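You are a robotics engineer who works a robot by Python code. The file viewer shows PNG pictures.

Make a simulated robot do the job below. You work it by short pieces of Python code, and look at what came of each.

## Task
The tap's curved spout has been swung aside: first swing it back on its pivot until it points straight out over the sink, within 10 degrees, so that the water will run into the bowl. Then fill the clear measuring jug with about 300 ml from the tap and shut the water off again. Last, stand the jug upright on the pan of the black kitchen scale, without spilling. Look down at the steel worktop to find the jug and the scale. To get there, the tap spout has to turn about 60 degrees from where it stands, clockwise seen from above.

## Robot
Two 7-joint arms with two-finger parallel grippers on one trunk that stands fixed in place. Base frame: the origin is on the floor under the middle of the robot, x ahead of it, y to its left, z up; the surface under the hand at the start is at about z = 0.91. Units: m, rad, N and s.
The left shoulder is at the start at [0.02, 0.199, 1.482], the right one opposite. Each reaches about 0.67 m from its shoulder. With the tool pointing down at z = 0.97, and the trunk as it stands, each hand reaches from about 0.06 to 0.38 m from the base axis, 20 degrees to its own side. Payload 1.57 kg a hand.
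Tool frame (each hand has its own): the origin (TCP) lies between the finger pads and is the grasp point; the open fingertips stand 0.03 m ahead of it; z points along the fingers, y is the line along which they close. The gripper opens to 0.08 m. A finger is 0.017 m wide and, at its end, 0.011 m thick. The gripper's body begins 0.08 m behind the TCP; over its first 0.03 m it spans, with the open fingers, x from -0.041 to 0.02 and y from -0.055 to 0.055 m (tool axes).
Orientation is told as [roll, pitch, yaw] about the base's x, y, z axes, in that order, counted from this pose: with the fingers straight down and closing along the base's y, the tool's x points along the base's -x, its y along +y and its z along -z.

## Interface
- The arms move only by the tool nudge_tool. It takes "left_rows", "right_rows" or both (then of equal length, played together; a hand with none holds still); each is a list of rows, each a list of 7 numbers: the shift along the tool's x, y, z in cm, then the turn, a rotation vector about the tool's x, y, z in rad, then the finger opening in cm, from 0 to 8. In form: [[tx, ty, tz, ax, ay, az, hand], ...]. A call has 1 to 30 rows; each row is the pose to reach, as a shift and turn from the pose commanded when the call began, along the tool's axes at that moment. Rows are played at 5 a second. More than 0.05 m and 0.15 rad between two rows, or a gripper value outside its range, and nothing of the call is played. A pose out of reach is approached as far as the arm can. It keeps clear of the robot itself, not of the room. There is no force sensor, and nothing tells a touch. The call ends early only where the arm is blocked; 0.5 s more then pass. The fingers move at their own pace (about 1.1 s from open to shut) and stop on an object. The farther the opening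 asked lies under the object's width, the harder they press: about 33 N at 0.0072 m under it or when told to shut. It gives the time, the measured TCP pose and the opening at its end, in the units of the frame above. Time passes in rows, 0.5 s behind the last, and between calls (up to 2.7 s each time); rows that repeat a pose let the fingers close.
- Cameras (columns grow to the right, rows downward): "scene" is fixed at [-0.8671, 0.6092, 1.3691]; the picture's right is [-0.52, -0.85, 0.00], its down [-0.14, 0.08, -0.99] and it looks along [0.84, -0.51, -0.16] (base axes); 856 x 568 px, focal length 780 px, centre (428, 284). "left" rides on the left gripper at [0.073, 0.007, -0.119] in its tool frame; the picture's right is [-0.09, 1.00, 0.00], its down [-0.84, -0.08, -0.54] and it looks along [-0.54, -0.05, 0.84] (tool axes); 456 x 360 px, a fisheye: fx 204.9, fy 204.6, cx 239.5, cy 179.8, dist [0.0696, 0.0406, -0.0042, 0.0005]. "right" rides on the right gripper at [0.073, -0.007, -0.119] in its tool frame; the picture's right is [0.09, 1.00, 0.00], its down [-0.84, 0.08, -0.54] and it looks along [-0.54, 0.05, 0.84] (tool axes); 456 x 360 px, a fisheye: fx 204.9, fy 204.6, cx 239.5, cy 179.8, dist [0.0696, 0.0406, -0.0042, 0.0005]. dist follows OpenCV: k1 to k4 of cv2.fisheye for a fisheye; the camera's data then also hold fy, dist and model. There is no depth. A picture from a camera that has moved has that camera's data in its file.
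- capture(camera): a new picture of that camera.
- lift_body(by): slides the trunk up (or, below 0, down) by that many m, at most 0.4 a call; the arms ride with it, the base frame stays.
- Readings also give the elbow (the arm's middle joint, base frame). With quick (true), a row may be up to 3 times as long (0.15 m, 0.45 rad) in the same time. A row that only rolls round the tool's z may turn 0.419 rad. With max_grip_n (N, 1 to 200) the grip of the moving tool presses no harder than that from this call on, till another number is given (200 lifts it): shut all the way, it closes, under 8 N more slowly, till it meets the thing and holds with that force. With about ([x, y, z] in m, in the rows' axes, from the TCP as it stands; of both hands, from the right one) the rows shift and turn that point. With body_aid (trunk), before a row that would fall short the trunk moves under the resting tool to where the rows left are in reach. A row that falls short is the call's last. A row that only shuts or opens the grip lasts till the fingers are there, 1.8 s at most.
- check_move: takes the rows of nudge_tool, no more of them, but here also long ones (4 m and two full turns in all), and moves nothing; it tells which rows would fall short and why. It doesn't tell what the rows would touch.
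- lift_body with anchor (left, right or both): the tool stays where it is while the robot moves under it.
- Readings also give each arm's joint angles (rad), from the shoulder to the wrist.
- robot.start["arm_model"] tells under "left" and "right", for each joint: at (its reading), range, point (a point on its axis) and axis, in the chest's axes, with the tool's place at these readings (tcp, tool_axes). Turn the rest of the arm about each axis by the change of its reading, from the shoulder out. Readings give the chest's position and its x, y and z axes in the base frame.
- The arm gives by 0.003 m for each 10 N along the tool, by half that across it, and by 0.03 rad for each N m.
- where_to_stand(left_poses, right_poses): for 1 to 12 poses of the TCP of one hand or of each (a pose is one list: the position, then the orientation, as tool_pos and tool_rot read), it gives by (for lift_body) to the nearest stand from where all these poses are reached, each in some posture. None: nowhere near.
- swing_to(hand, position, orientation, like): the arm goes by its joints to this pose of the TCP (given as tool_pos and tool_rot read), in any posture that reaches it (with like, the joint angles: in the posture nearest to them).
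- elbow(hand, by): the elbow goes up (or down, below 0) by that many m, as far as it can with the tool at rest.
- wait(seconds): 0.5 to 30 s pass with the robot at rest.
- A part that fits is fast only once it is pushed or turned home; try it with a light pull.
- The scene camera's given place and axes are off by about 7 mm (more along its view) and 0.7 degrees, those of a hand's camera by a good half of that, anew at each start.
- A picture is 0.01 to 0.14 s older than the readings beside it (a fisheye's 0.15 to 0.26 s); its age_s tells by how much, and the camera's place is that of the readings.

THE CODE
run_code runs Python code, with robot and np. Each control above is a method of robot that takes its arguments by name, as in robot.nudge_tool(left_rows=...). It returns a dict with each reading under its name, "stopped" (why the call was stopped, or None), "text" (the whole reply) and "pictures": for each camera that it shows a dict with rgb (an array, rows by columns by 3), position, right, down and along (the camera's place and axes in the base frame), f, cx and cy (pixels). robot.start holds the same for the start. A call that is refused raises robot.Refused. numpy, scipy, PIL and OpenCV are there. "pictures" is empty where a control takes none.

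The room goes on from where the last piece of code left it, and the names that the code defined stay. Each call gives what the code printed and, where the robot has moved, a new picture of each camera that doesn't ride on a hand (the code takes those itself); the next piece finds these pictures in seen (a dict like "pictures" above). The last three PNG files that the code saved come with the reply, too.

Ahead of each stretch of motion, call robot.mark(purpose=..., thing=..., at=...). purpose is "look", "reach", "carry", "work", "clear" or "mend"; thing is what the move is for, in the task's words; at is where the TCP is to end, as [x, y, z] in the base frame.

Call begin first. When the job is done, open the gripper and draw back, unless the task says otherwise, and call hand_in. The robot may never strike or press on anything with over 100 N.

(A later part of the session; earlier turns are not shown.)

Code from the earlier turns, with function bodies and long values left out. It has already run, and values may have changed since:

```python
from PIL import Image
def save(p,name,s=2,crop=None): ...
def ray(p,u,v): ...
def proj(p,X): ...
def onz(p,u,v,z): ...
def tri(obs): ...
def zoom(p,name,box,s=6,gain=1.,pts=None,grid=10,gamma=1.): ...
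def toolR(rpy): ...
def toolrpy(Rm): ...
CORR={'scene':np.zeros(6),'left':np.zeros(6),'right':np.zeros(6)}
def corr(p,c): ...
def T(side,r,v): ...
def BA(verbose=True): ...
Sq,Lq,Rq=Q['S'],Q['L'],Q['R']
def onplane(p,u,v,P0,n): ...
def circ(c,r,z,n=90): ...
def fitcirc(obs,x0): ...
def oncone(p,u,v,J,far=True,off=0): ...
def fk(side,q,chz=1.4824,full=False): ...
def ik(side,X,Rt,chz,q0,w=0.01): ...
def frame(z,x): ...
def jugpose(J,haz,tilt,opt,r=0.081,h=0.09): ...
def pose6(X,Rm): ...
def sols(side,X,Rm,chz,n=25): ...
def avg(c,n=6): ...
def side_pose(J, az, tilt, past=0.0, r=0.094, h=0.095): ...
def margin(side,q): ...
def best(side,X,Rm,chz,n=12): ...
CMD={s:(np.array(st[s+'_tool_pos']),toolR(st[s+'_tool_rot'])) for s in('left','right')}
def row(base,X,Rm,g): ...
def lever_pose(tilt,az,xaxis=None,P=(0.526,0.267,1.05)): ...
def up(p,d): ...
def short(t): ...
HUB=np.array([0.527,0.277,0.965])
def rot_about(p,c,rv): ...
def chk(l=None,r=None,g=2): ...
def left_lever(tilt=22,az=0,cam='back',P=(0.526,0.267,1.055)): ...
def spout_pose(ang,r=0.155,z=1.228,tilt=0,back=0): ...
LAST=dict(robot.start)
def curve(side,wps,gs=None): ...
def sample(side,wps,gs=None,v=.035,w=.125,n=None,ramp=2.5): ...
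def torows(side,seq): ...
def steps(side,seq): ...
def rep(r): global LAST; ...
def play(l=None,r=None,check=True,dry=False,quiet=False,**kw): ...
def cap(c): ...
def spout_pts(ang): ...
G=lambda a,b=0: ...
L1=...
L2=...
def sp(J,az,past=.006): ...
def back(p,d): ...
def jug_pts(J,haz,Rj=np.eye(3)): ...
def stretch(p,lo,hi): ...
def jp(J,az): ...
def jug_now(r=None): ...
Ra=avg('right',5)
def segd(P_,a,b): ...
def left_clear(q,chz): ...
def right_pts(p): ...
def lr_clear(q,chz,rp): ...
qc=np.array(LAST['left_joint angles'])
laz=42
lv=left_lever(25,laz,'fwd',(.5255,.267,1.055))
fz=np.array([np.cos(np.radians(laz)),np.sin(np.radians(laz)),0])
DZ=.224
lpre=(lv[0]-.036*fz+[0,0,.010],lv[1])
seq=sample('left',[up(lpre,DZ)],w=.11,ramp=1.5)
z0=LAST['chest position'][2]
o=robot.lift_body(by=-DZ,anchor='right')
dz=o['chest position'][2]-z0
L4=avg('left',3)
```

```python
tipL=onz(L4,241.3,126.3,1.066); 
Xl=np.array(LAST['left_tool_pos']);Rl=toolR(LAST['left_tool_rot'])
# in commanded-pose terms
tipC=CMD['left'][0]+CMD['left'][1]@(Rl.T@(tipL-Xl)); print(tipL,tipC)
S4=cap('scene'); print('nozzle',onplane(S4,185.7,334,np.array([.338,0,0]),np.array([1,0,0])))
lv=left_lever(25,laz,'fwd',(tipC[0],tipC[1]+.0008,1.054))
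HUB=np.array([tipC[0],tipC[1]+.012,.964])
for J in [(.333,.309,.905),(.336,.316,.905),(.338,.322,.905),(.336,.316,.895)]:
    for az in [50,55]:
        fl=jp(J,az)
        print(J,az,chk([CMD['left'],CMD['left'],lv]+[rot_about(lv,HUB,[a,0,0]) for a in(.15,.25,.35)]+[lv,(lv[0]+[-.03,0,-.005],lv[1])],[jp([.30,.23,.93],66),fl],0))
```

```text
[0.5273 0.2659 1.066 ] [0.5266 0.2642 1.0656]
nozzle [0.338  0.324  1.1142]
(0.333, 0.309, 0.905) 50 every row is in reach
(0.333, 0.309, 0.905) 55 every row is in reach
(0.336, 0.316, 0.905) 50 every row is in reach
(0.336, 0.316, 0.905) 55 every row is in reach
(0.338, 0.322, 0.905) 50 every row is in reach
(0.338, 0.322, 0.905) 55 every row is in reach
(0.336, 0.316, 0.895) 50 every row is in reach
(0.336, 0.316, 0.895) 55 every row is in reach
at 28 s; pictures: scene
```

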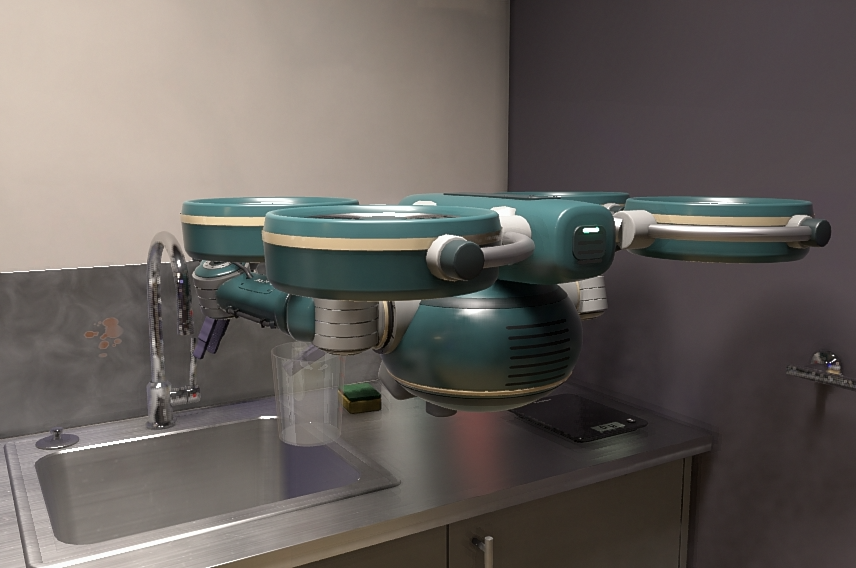

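```python
fl=jp([.337,.319,.905],52)
lv=rot_about(lv,lv[0],[.06,0,0])
rseq=sample('right',[jp([.30,.225,.935],67),fl],v=.022,w=.07)
lseq=sample('left',[lv],[2.6],n=len(rseq))
print(len(rseq),chk([lv]+[rot_about(lv,HUB,[a,0,0]) for a in(.15,.25,.35)],[fl],0))
robot.mark(purpose='carry',thing='measuring jug',at=fl[0].tolist())
o=play(lseq,rseq)
if o:
    print(left_clear(np.array(o['left_joint angles']),o['chest position'][2]))
    L5=avg('left',2); zoom(L5,'a.png',(140,80,340,260),5,1.2,grid=20,pts=proj(L5,np.array([tipL])))
    Jn,Rj=jug_now(); print(Jn)
    R5=avg('right',4); zoom(R5,'b.png',(0,0,456,360),3,1.2,pts=proj(R5,np.r_[jug_pts(Jn,0,Rj),[[.338,.324,z] for z in np.arange(.91,1.12,.02)]]),grid=20)
    S5=avg('scene',4); zoom(S5,'c.png',(120,290,290,500),5,1.4)
```

```text
10 every row is in reach
t 30.5 stopped None chest [0.0002, -0.0002, 1.1837]
left [0.5258 0.2668 1.0526] err mm [-0.8  1.8 -1.4] rot err [-0.003 -0.002  0.007] w 0.0263 q [1.613, 0.377, -1.346, 0.813, 0.983, -1.604, -2.04] elbow [0.2494, 0.2618, 1.1985]
right [0.4051 0.2563 1.0047] err mm [-1.8 -0.4  1.2] rot err [-0.    -0.    -0.002] w 0.0093 q [1.187, -0.321, -1.415, 1.089, -2.634, 0.735, 0.721] elbow [0.2224, -0.0983, 1.1074]
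({'upper': np.float64(0.09729485257983678), 'fore': np.float64(0.07560471646886872), 'fore2': np.float64(0.05798083552438739), 'hand': np.float64(0.08139823299171979), 'cam': np.float64(0.055493092076708286)}, array([[0.251, 0.263, 1.199],
       [0.326, 0.258, 1.21 ],
       [0.46 , 0.197, 1.24 ]]))
[0.3353 0.3187 0.9062]
at 31 s; pictures: scene, a.png, b.png, c.png
```

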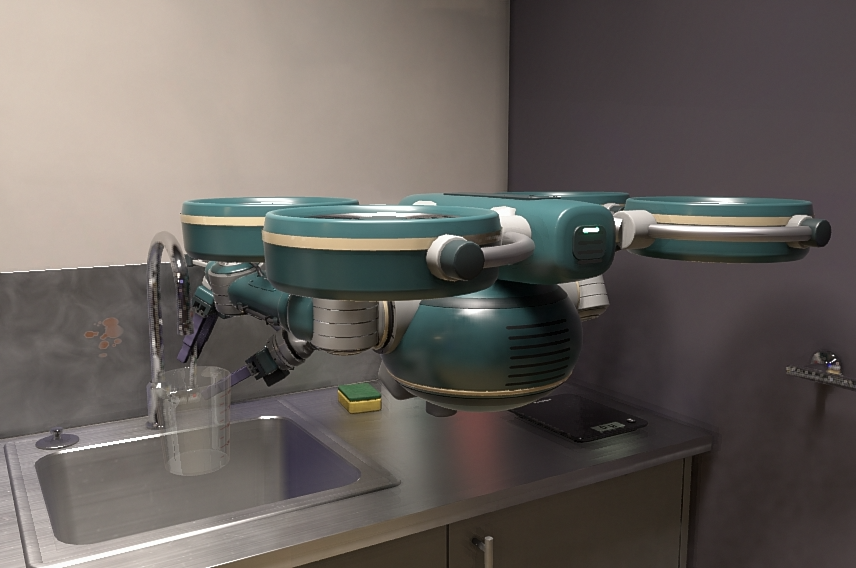

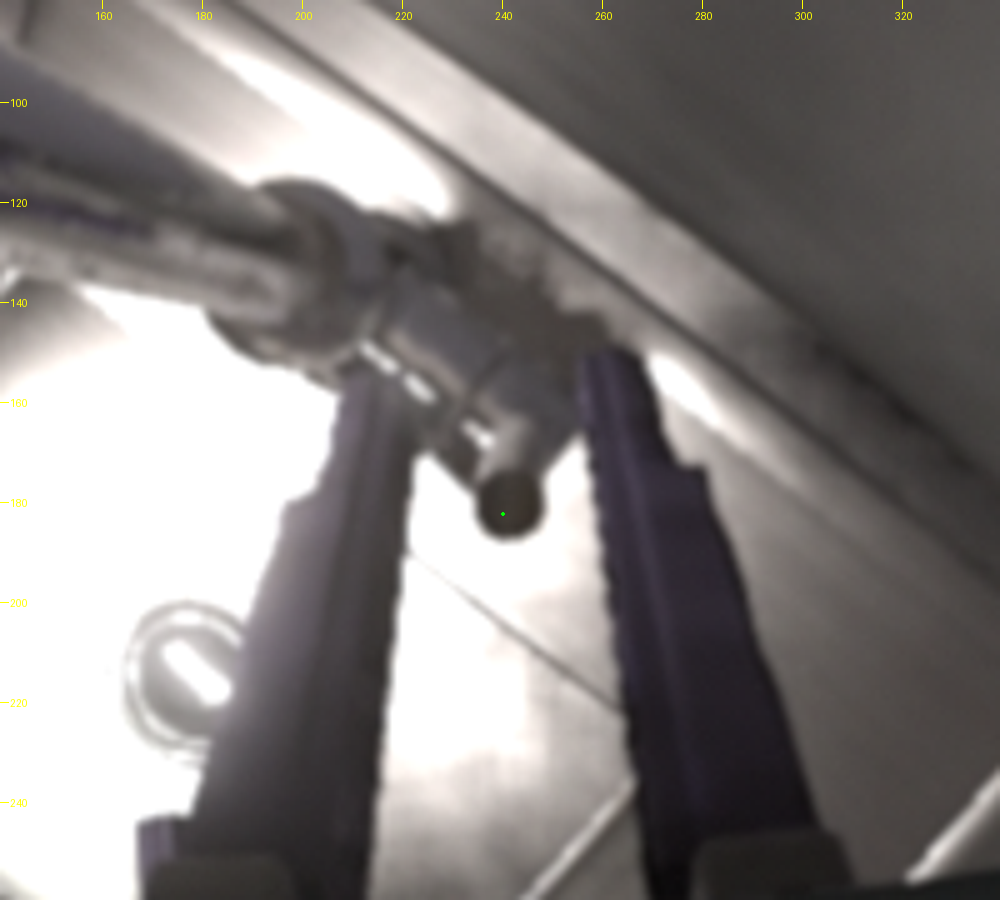

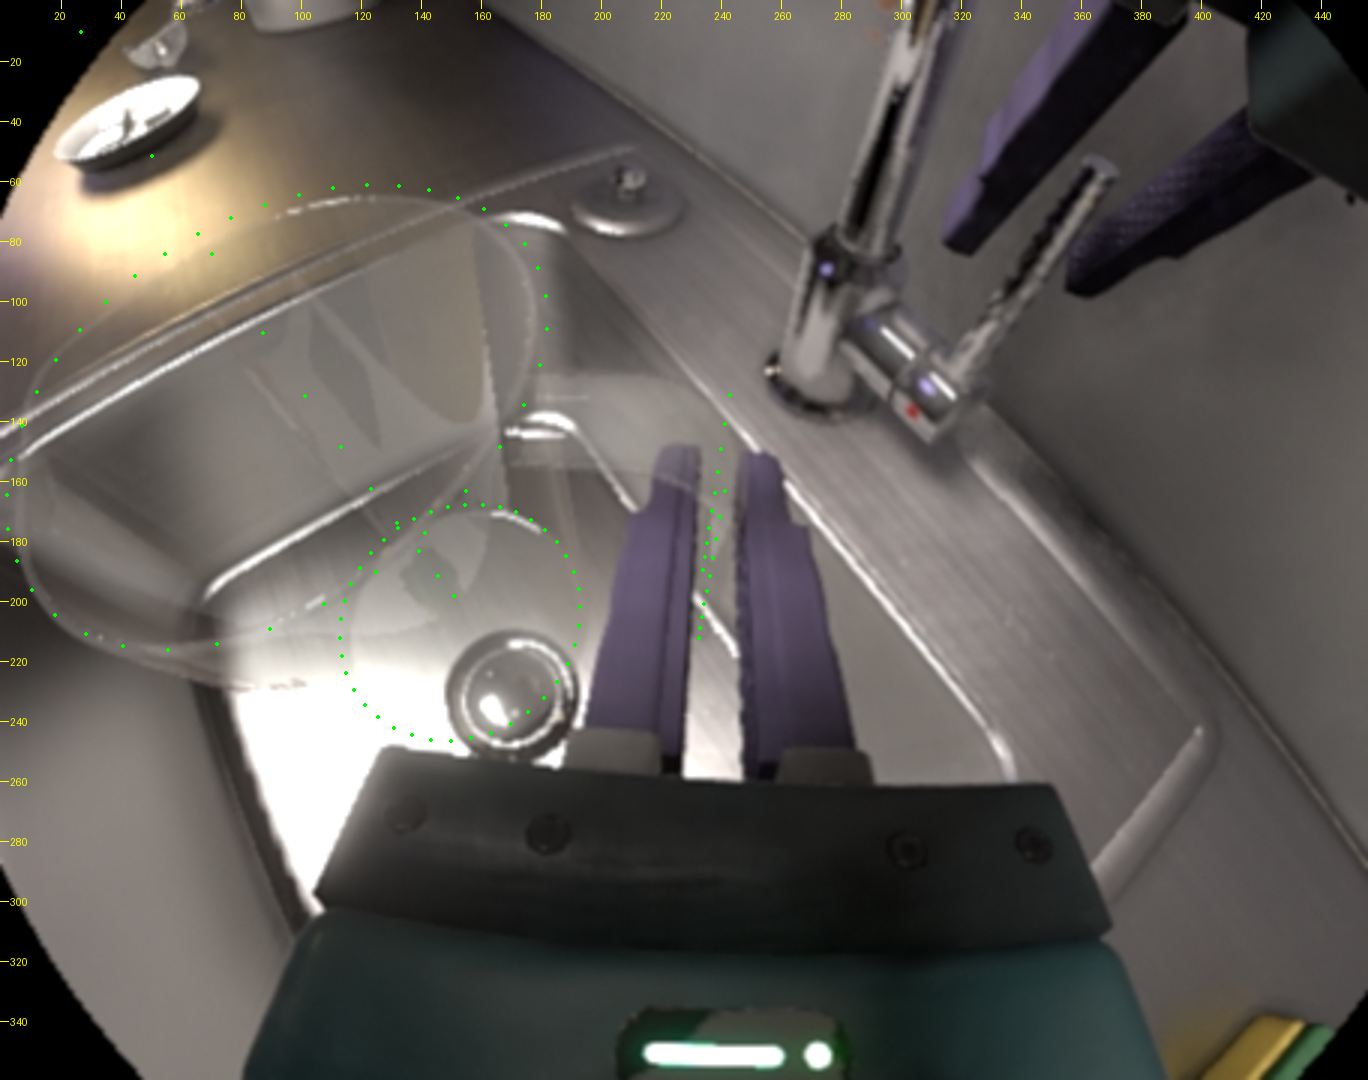

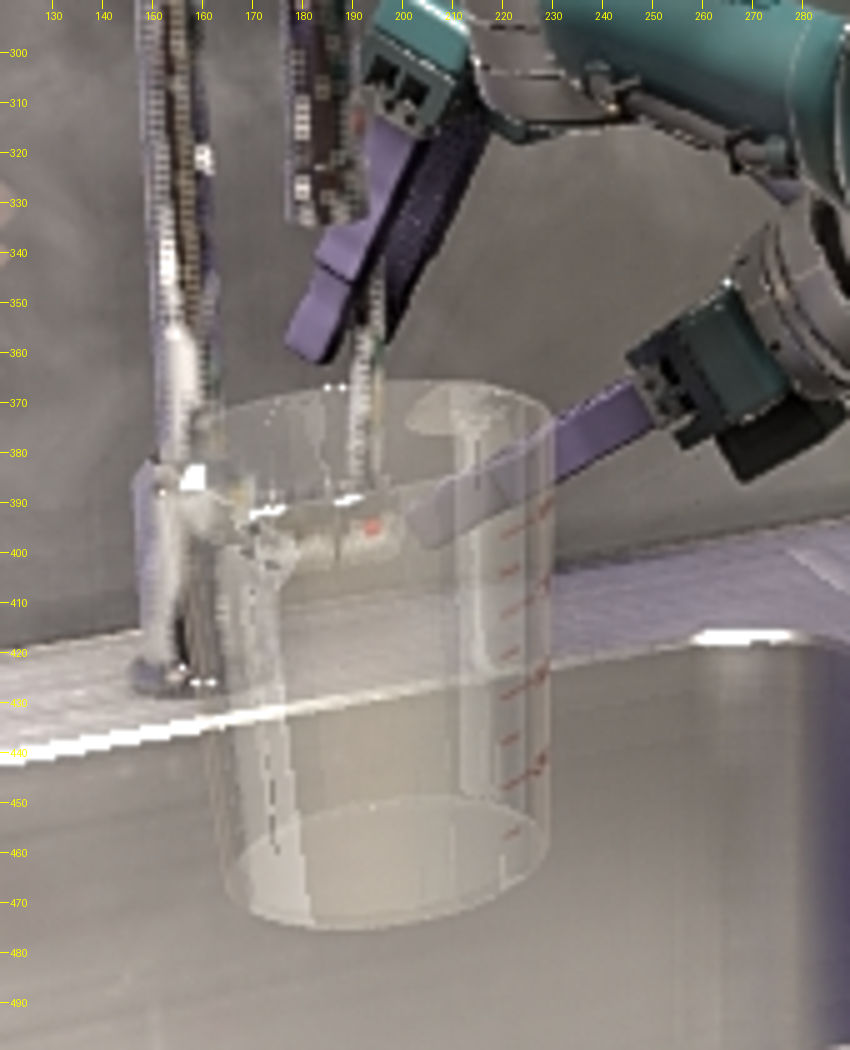

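```python
LG=.6
def lev(a): return (*rot_about(lv,HUB,[a,0,0]),LG)
FR=[]
def snap(cams=('scene',)):
    out={}
    for c in cams:
        r=robot.capture(camera=c); p=corr(r['pictures'][c],CORR[c]); p['t']=r.get('time_s'); out[c]=p
    FR.append(out); return out
robot.mark(purpose='work',thing='tap lever',at=lev(.07)[0].tolist())
o=play(l=[lev(0),lev(0),lev(.025),lev(.05),lev(.07)])
f=snap(('scene','right','left'))
print(f['scene']['t'])
zoom(f['scene'],'a.png',(120,290,290,500),5,1.4)
zoom(f['right'],'b.png',(0,0,456,280),3,1.2,grid=20)
zoom(f['left'],'c.png',(140,80,340,260),5,1.2,grid=20)
```

```text
t 32.2 stopped None chest [-0.0008, 0.001, 1.1833]
left [0.5263 0.2646 1.0532] err mm [-0.3  5.9  0.2] rot err [-0.025 -0.011  0.005] w 0.012 q [1.611, 0.361, -1.368, 0.829, 0.949, -1.609, -2.018] elbow [0.2507, 0.2591, 1.198]
right [0.4052 0.2578 1.0041] err mm [-1.7  1.1  0.6] rot err [ 0.002 -0.002 -0.002] w 0.0093 q [1.187, -0.325, -1.415, 1.082, -2.632, 0.733, 0.719] elbow [0.2226, -0.0993, 1.106]
None
at 32 s; pictures: scene, a.png, b.png, c.png
```

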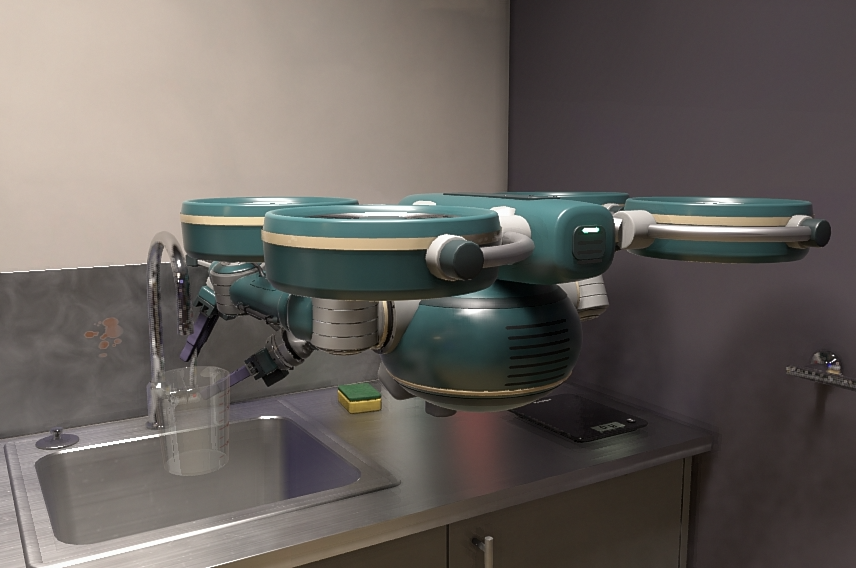

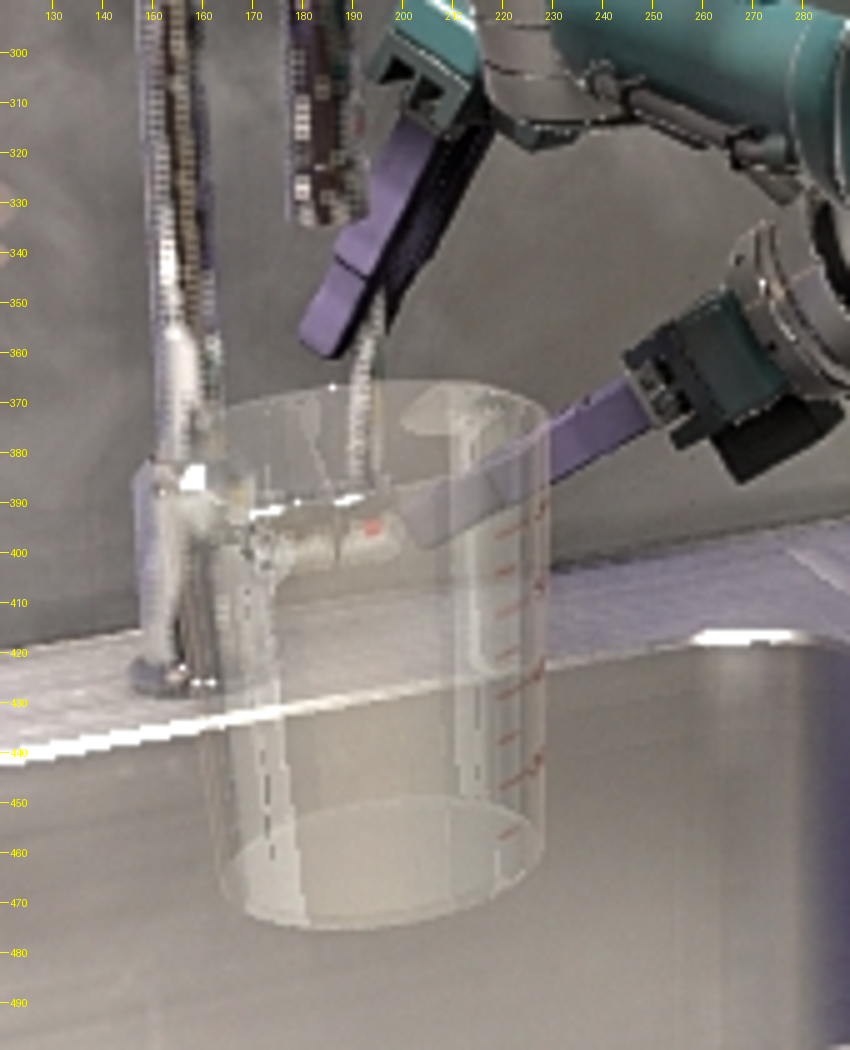

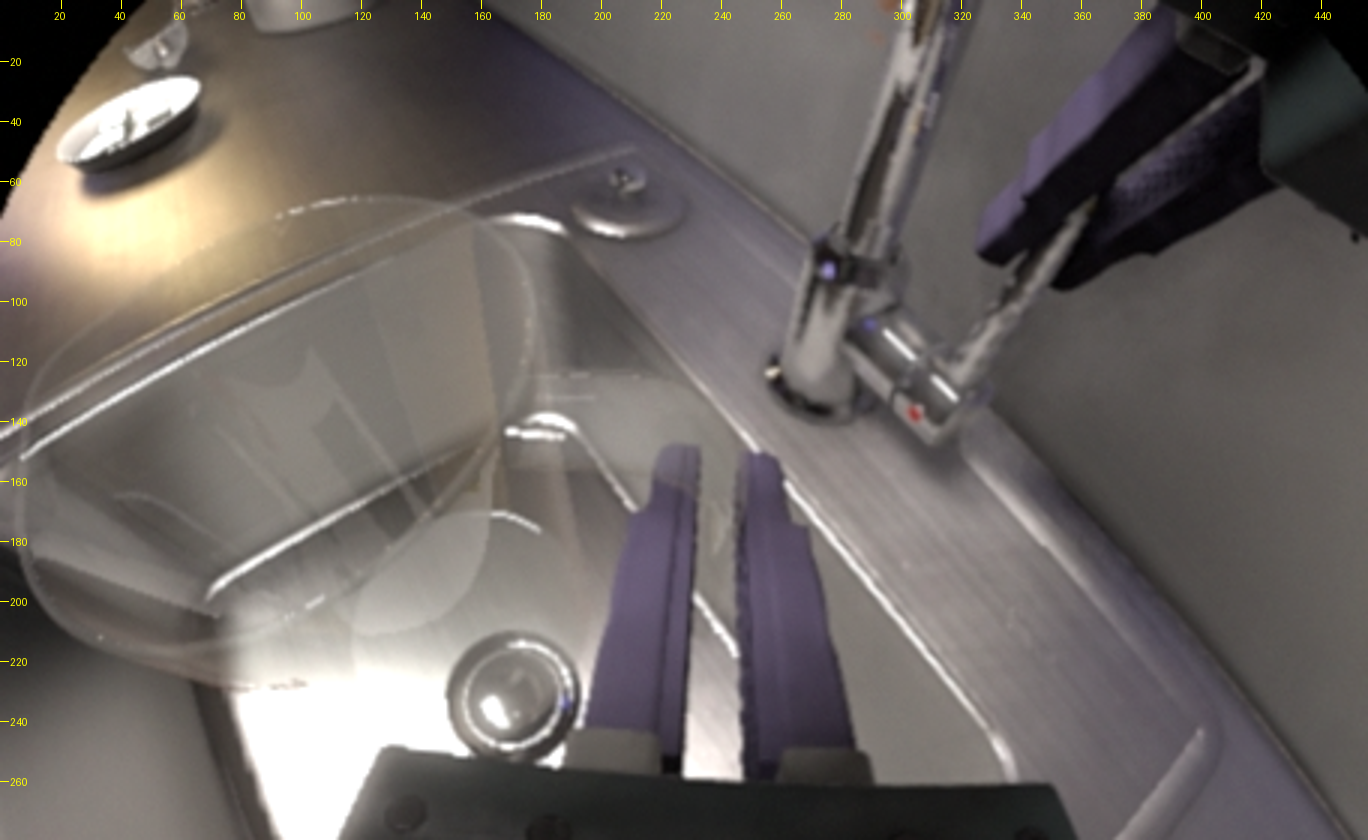

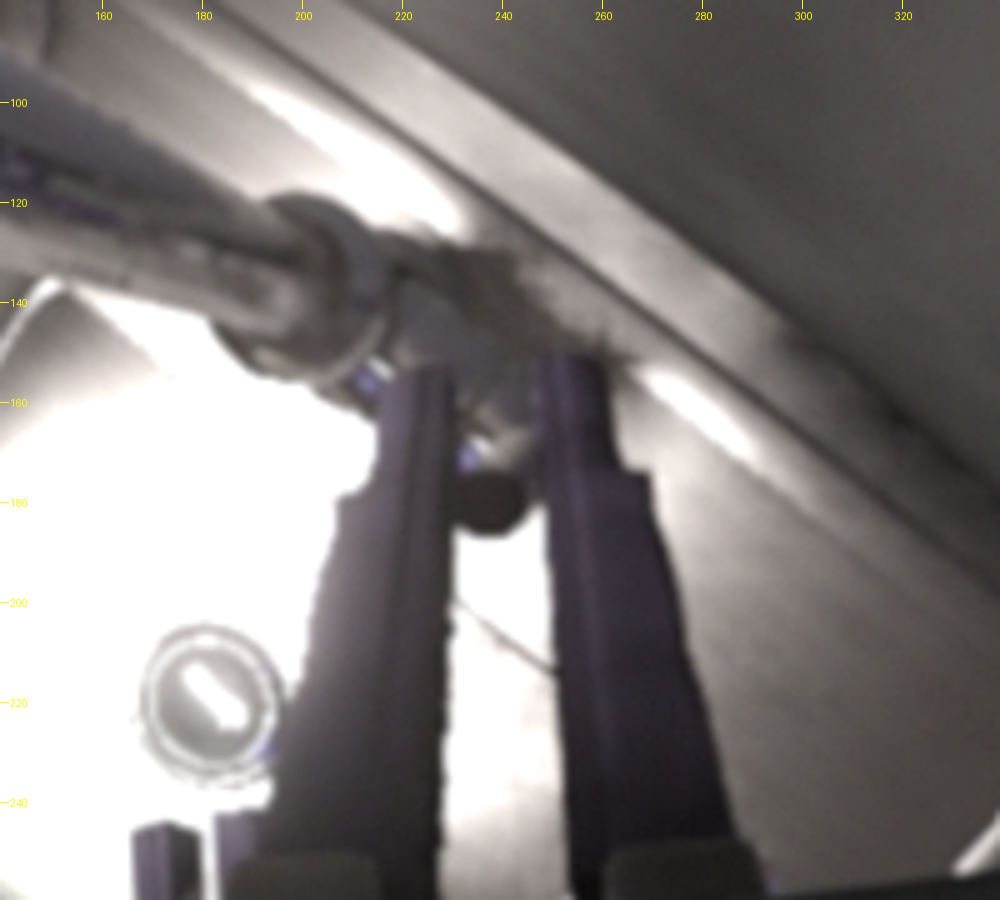

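```python
R6=avg('right',4);S6=avg('scene',4);L6=avg('left',4)
def pair(ps,box,s,name,gain=1.3,gamma=1.):
    ims=[]
    for p in ps:
        zoom(p,'/tmp/t.png',box,s,gain,gamma=gamma); ims.append(np.array(Image.open('/tmp/t.png')))
    Image.fromarray(np.hstack(ims)).save(name)
pair([R5,R6],(275,45,380,155),7,'a.png')
pair([S5,S6],(175,330,215,405),12,'b.png')
print(onz(L5,241.3,180.3,1.066),onz(L6,237.7,179.5,1.066))
print(onz(L5,177,215.3,.745),onz(L6,181.7,220,.745))
```

```text
[0.5287 0.2661 1.066 ] [0.5281 0.2664 1.066 ]
[0.327  0.3349 0.745 ] [0.3285 0.3332 0.745 ]
at 32 s; pictures: a.png, t.png, b.png
```

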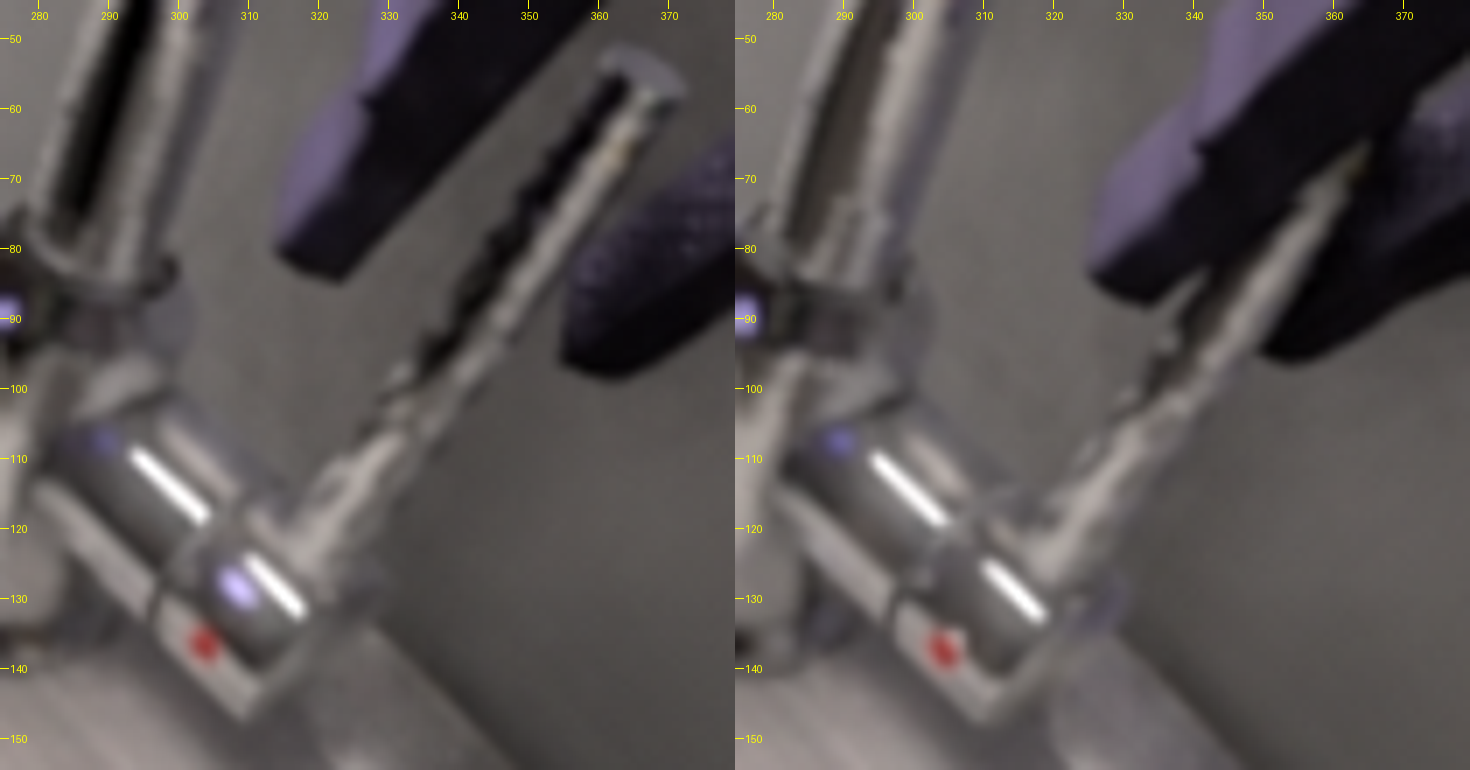

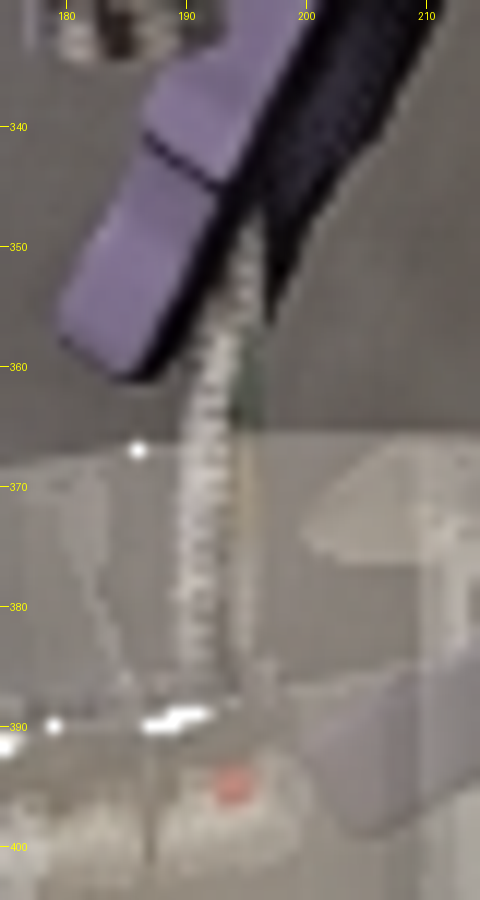

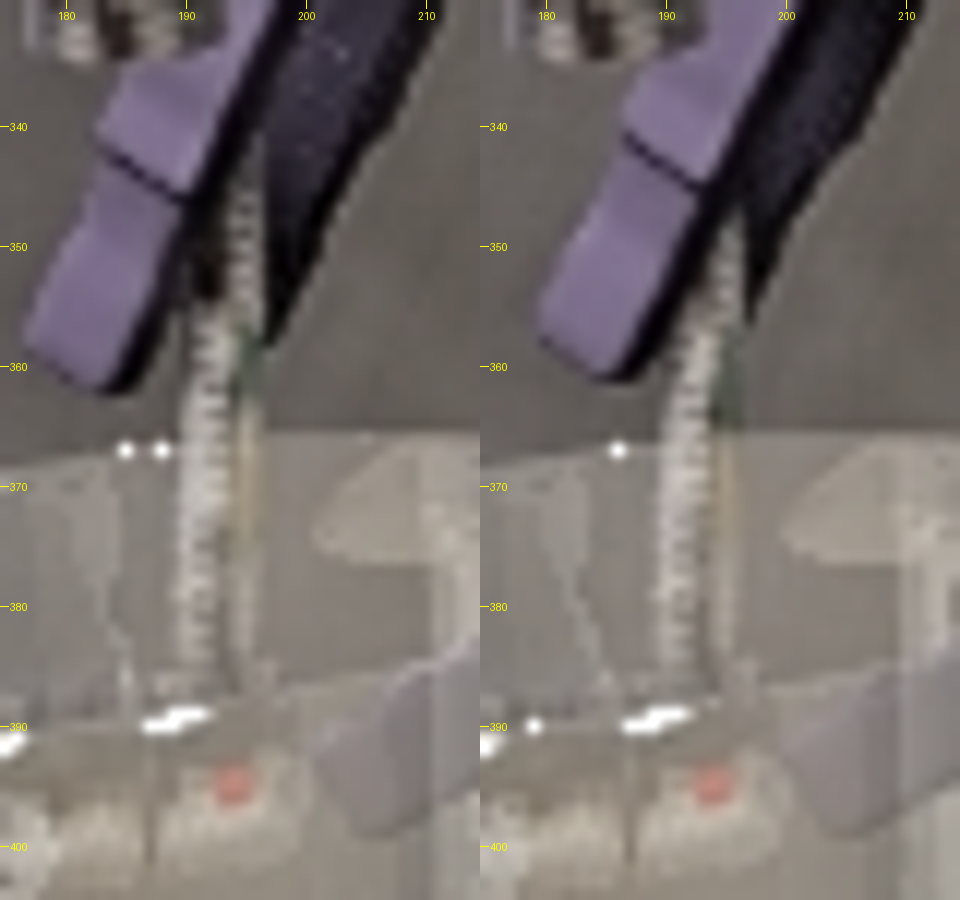

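```python
q=np.array(LAST['left_joint angles']); chz=1.1837
for a in [0,.07,.15,.25,.35,.5]:
    p=rot_about(lv,HUB,[0,-a,0]); q,e=ik('left',*p,chz,q); c,pts=left_clear(q,chz)
    print(a,round(e,4),{k:round(float(v),3) for k,v in c.items()},np.round(lr_clear(q,chz,fl),3),pts.tolist(),chk([lv,p],None,.6))
```

```text
0 0.0 {'upper': 0.098, 'fore': 0.078, 'fore2': 0.061, 'hand': 0.084, 'cam': 0.059} [0.094 0.171] [[0.252, 0.26, 1.2], [0.327, 0.255, 1.21], [0.461, 0.194, 1.24]] every row is in reach
0.07 0.0001 {'upper': 0.092, 'fore': 0.065, 'fore2': 0.048, 'hand': 0.087, 'cam': 0.056} [0.093 0.161] [[0.244, 0.287, 1.192], [0.317, 0.272, 1.204], [0.441, 0.194, 1.235]] every row is in reach
0.15 0.0001 {'upper': 0.094, 'fore': 0.059, 'fore2': 0.042, 'hand': 0.092, 'cam': 0.057} [0.089 0.148] [[0.234, 0.309, 1.185], [0.305, 0.286, 1.197], [0.42, 0.194, 1.227]] every row is in reach
0.25 0.0001 {'upper': 0.105, 'fore': 0.058, 'fore2': 0.043, 'hand': 0.101, 'cam': 0.064} [0.077 0.131] [[0.222, 0.33, 1.177], [0.29, 0.299, 1.188], [0.394, 0.194, 1.216]] every row is in reach
0.35 0.0 {'upper': 0.118, 'fore': 0.062, 'fore2': 0.048, 'hand': 0.11, 'cam': 0.076} [0.054 0.114] [[0.21, 0.346, 1.17], [0.275, 0.309, 1.179], [0.37, 0.194, 1.201]] every row is in reach
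0.5 0.0001 {'upper': 0.138, 'fore': 0.073, 'fore2': 0.061, 'hand': 0.104, 'cam': 0.094} [0.019 0.087] [[0.193, 0.364, 1.158], [0.254, 0.319, 1.162], [0.336, 0.194, 1.175]] left hand : row 2 (row 2: the arm would meet the other arm; short by 0.015 m and 0.175 rad; the last pose is in reach with the trunk moved by -0.05 m)
at 32 s; pictures: scene
```

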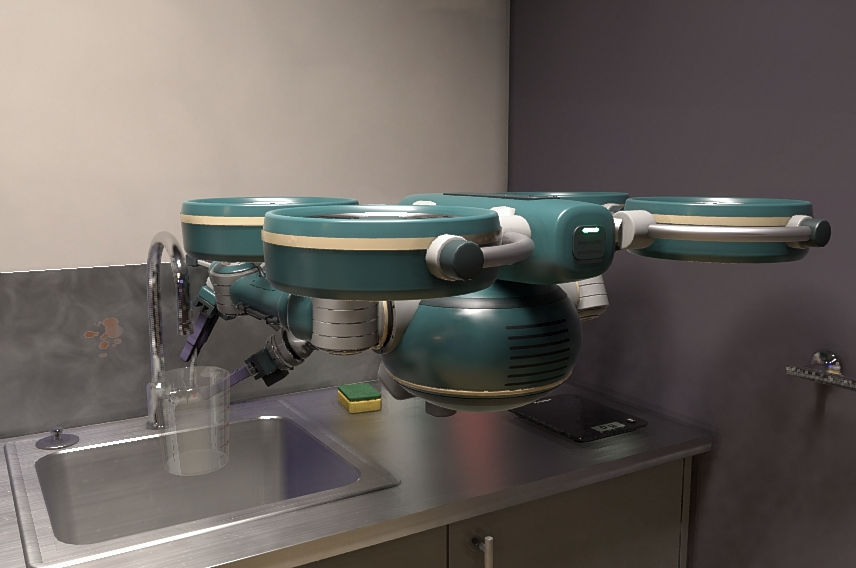

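```python
def lev2(a): return (*rot_about(lv,HUB,[0,-a,0]),LG)
robot.mark(purpose='work',thing='tap lever',at=lev2(.08)[0].tolist())
o=play(l=[lev(.025),lev2(.02),lev2(.05),lev2(.08)])
f=snap(('scene','right','left'))
zoom(f['scene'],'a.png',(120,290,290,500),5,1.4)
zoom(f['right'],'b.png',(0,0,456,280),3,1.2,grid=20)
zoom(f['left'],'c.png',(140,80,340,260),5,1.2,grid=20)
```

```text
t 33.4 stopped None chest [0.0005, -0.0008, 1.1833]
left [0.5205 0.2664 1.0537] err mm [ 1.1  1.4 -0. ] rot err [ 0.012 -0.003 -0.004] w 0.0114 q [1.574, 0.49, -1.344, 1.075, 0.939, -1.609, -1.901] elbow [0.2433, 0.2882, 1.1922]
right [0.4047 0.2565 1.0046] err mm [-2.2 -0.2  1.1] rot err [ 0.    -0.003 -0.001] w 0.0093 q [1.189, -0.325, -1.415, 1.082, -2.632, 0.733, 0.719] elbow [0.2226, -0.0993, 1.106]
at 35 s; pictures: scene, a.png, b.png, c.png
```

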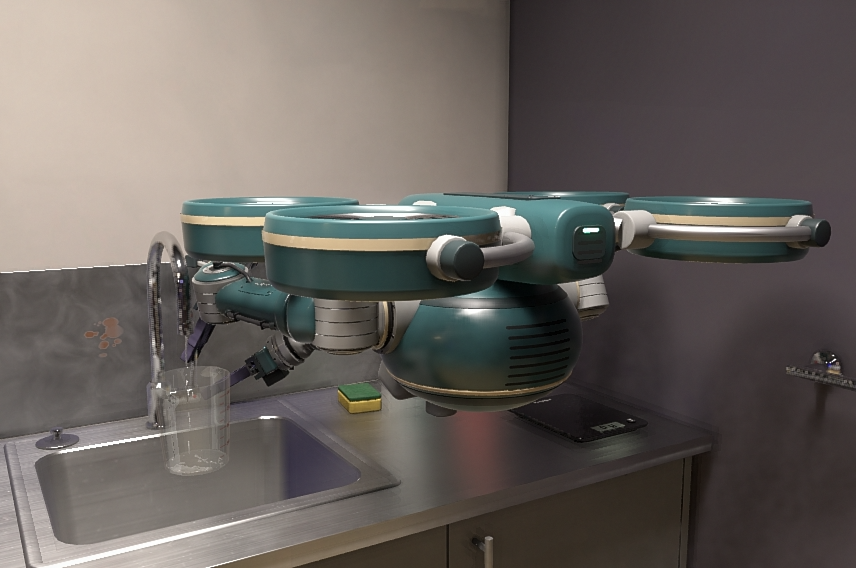

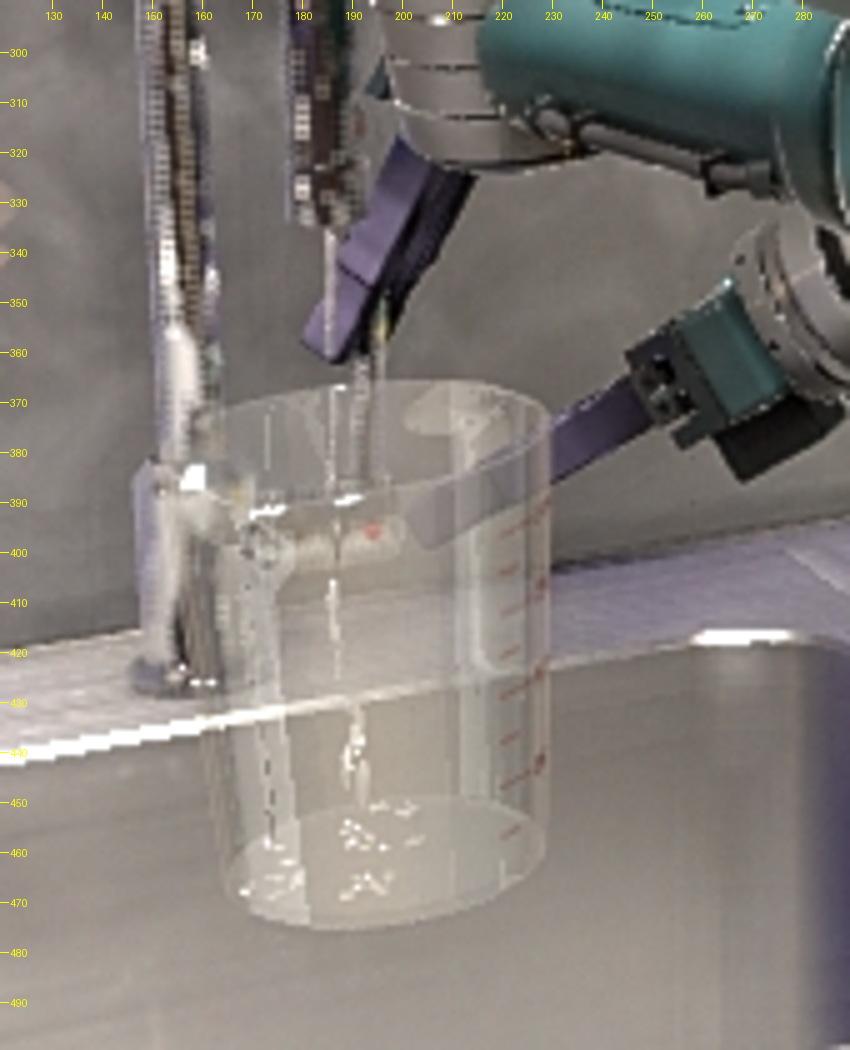

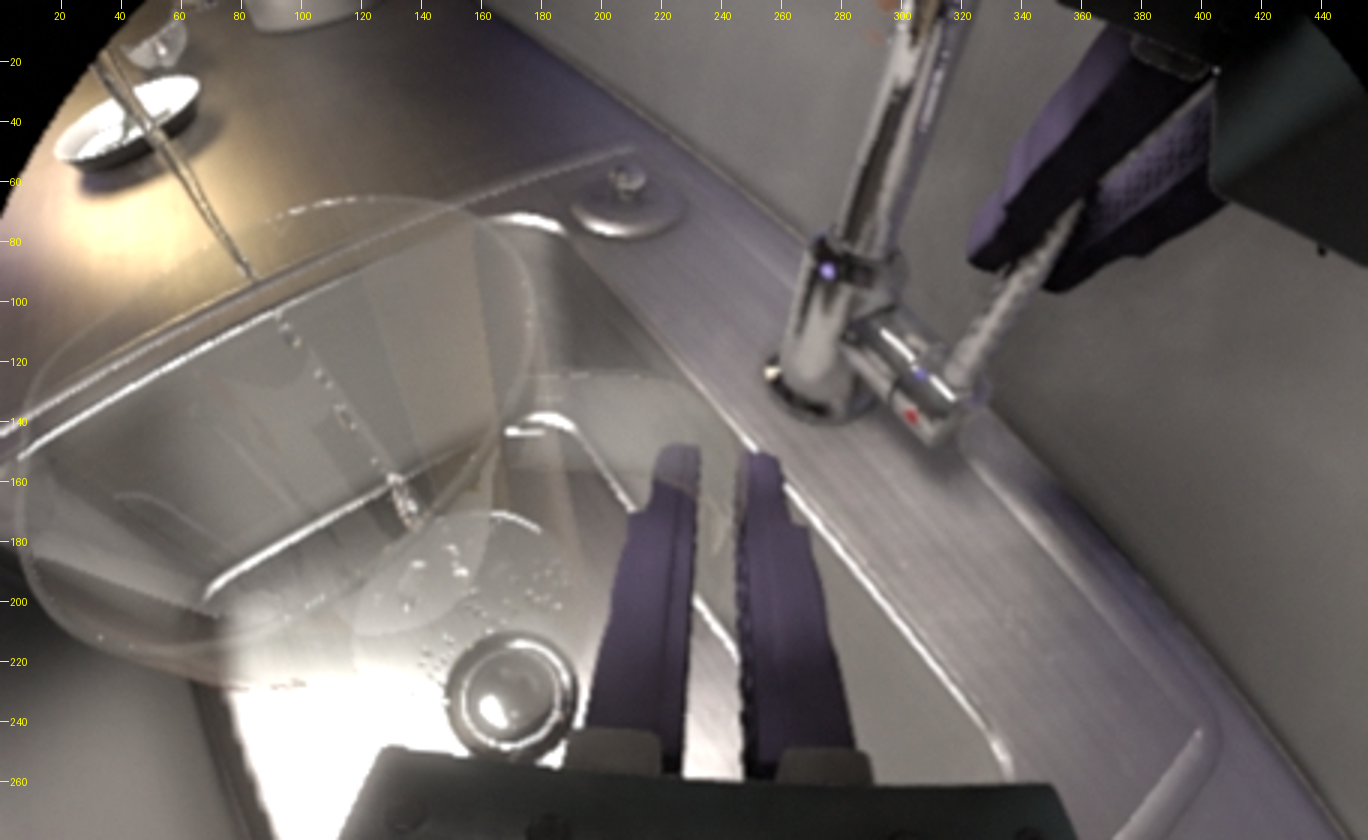

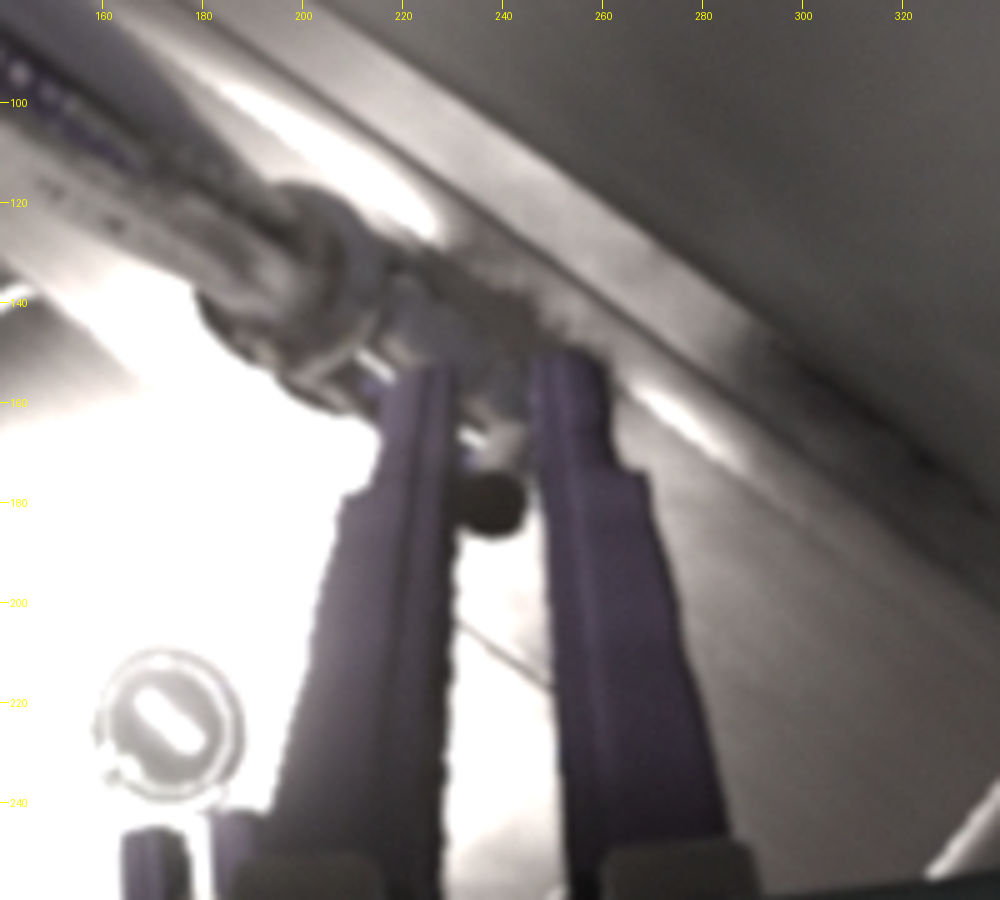

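```python
robot.mark(purpose='work',thing='tap lever',at=lev2(.13)[0].tolist())
o=play(l=[lev2(.105),lev2(.13)],check=False)
f=snap(('scene','right')); f['t']=o['time_s']
def level_pts(h,n=36):
    Jn,Rj=jug_now(); return circ(Jn,.048+h*.0664,Jn[2]+h,n)
zoom(f['scene'],'a.png',(150,400,240,490),11,1.5)
zoom(f['right'],'b.png',(60,100,240,270),6,1.1,grid=10)
d=np.clip(128+3*(f['scene']['rgb'].astype(float)-S6['rgb']),0,255)
zoom(d,'c.png',(150,400,240,490),11,1.)
```

```text
t 36.0 stopped None chest [0.0004, -0.0006, 1.1833]
left [0.5148 0.2655 1.0524] err mm [-0.1  0.5 -0.8] rot err [ 0.01  -0.002 -0.001] w 0.0114 q [1.552, 0.555, -1.339, 1.215, 0.915, -1.607, -1.819] elbow [0.2378, 0.301, 1.1836]
right [0.4045 0.2567 1.0045] err mm [-2.4  0.   1. ] rot err [-0.002 -0.002 -0.003] w 0.0093 q [1.189, -0.325, -1.415, 1.082, -2.632, 0.733, 0.719] elbow [0.2226, -0.0993, 1.106]
at 37 s; pictures: scene, a.png, b.png, c.png
```

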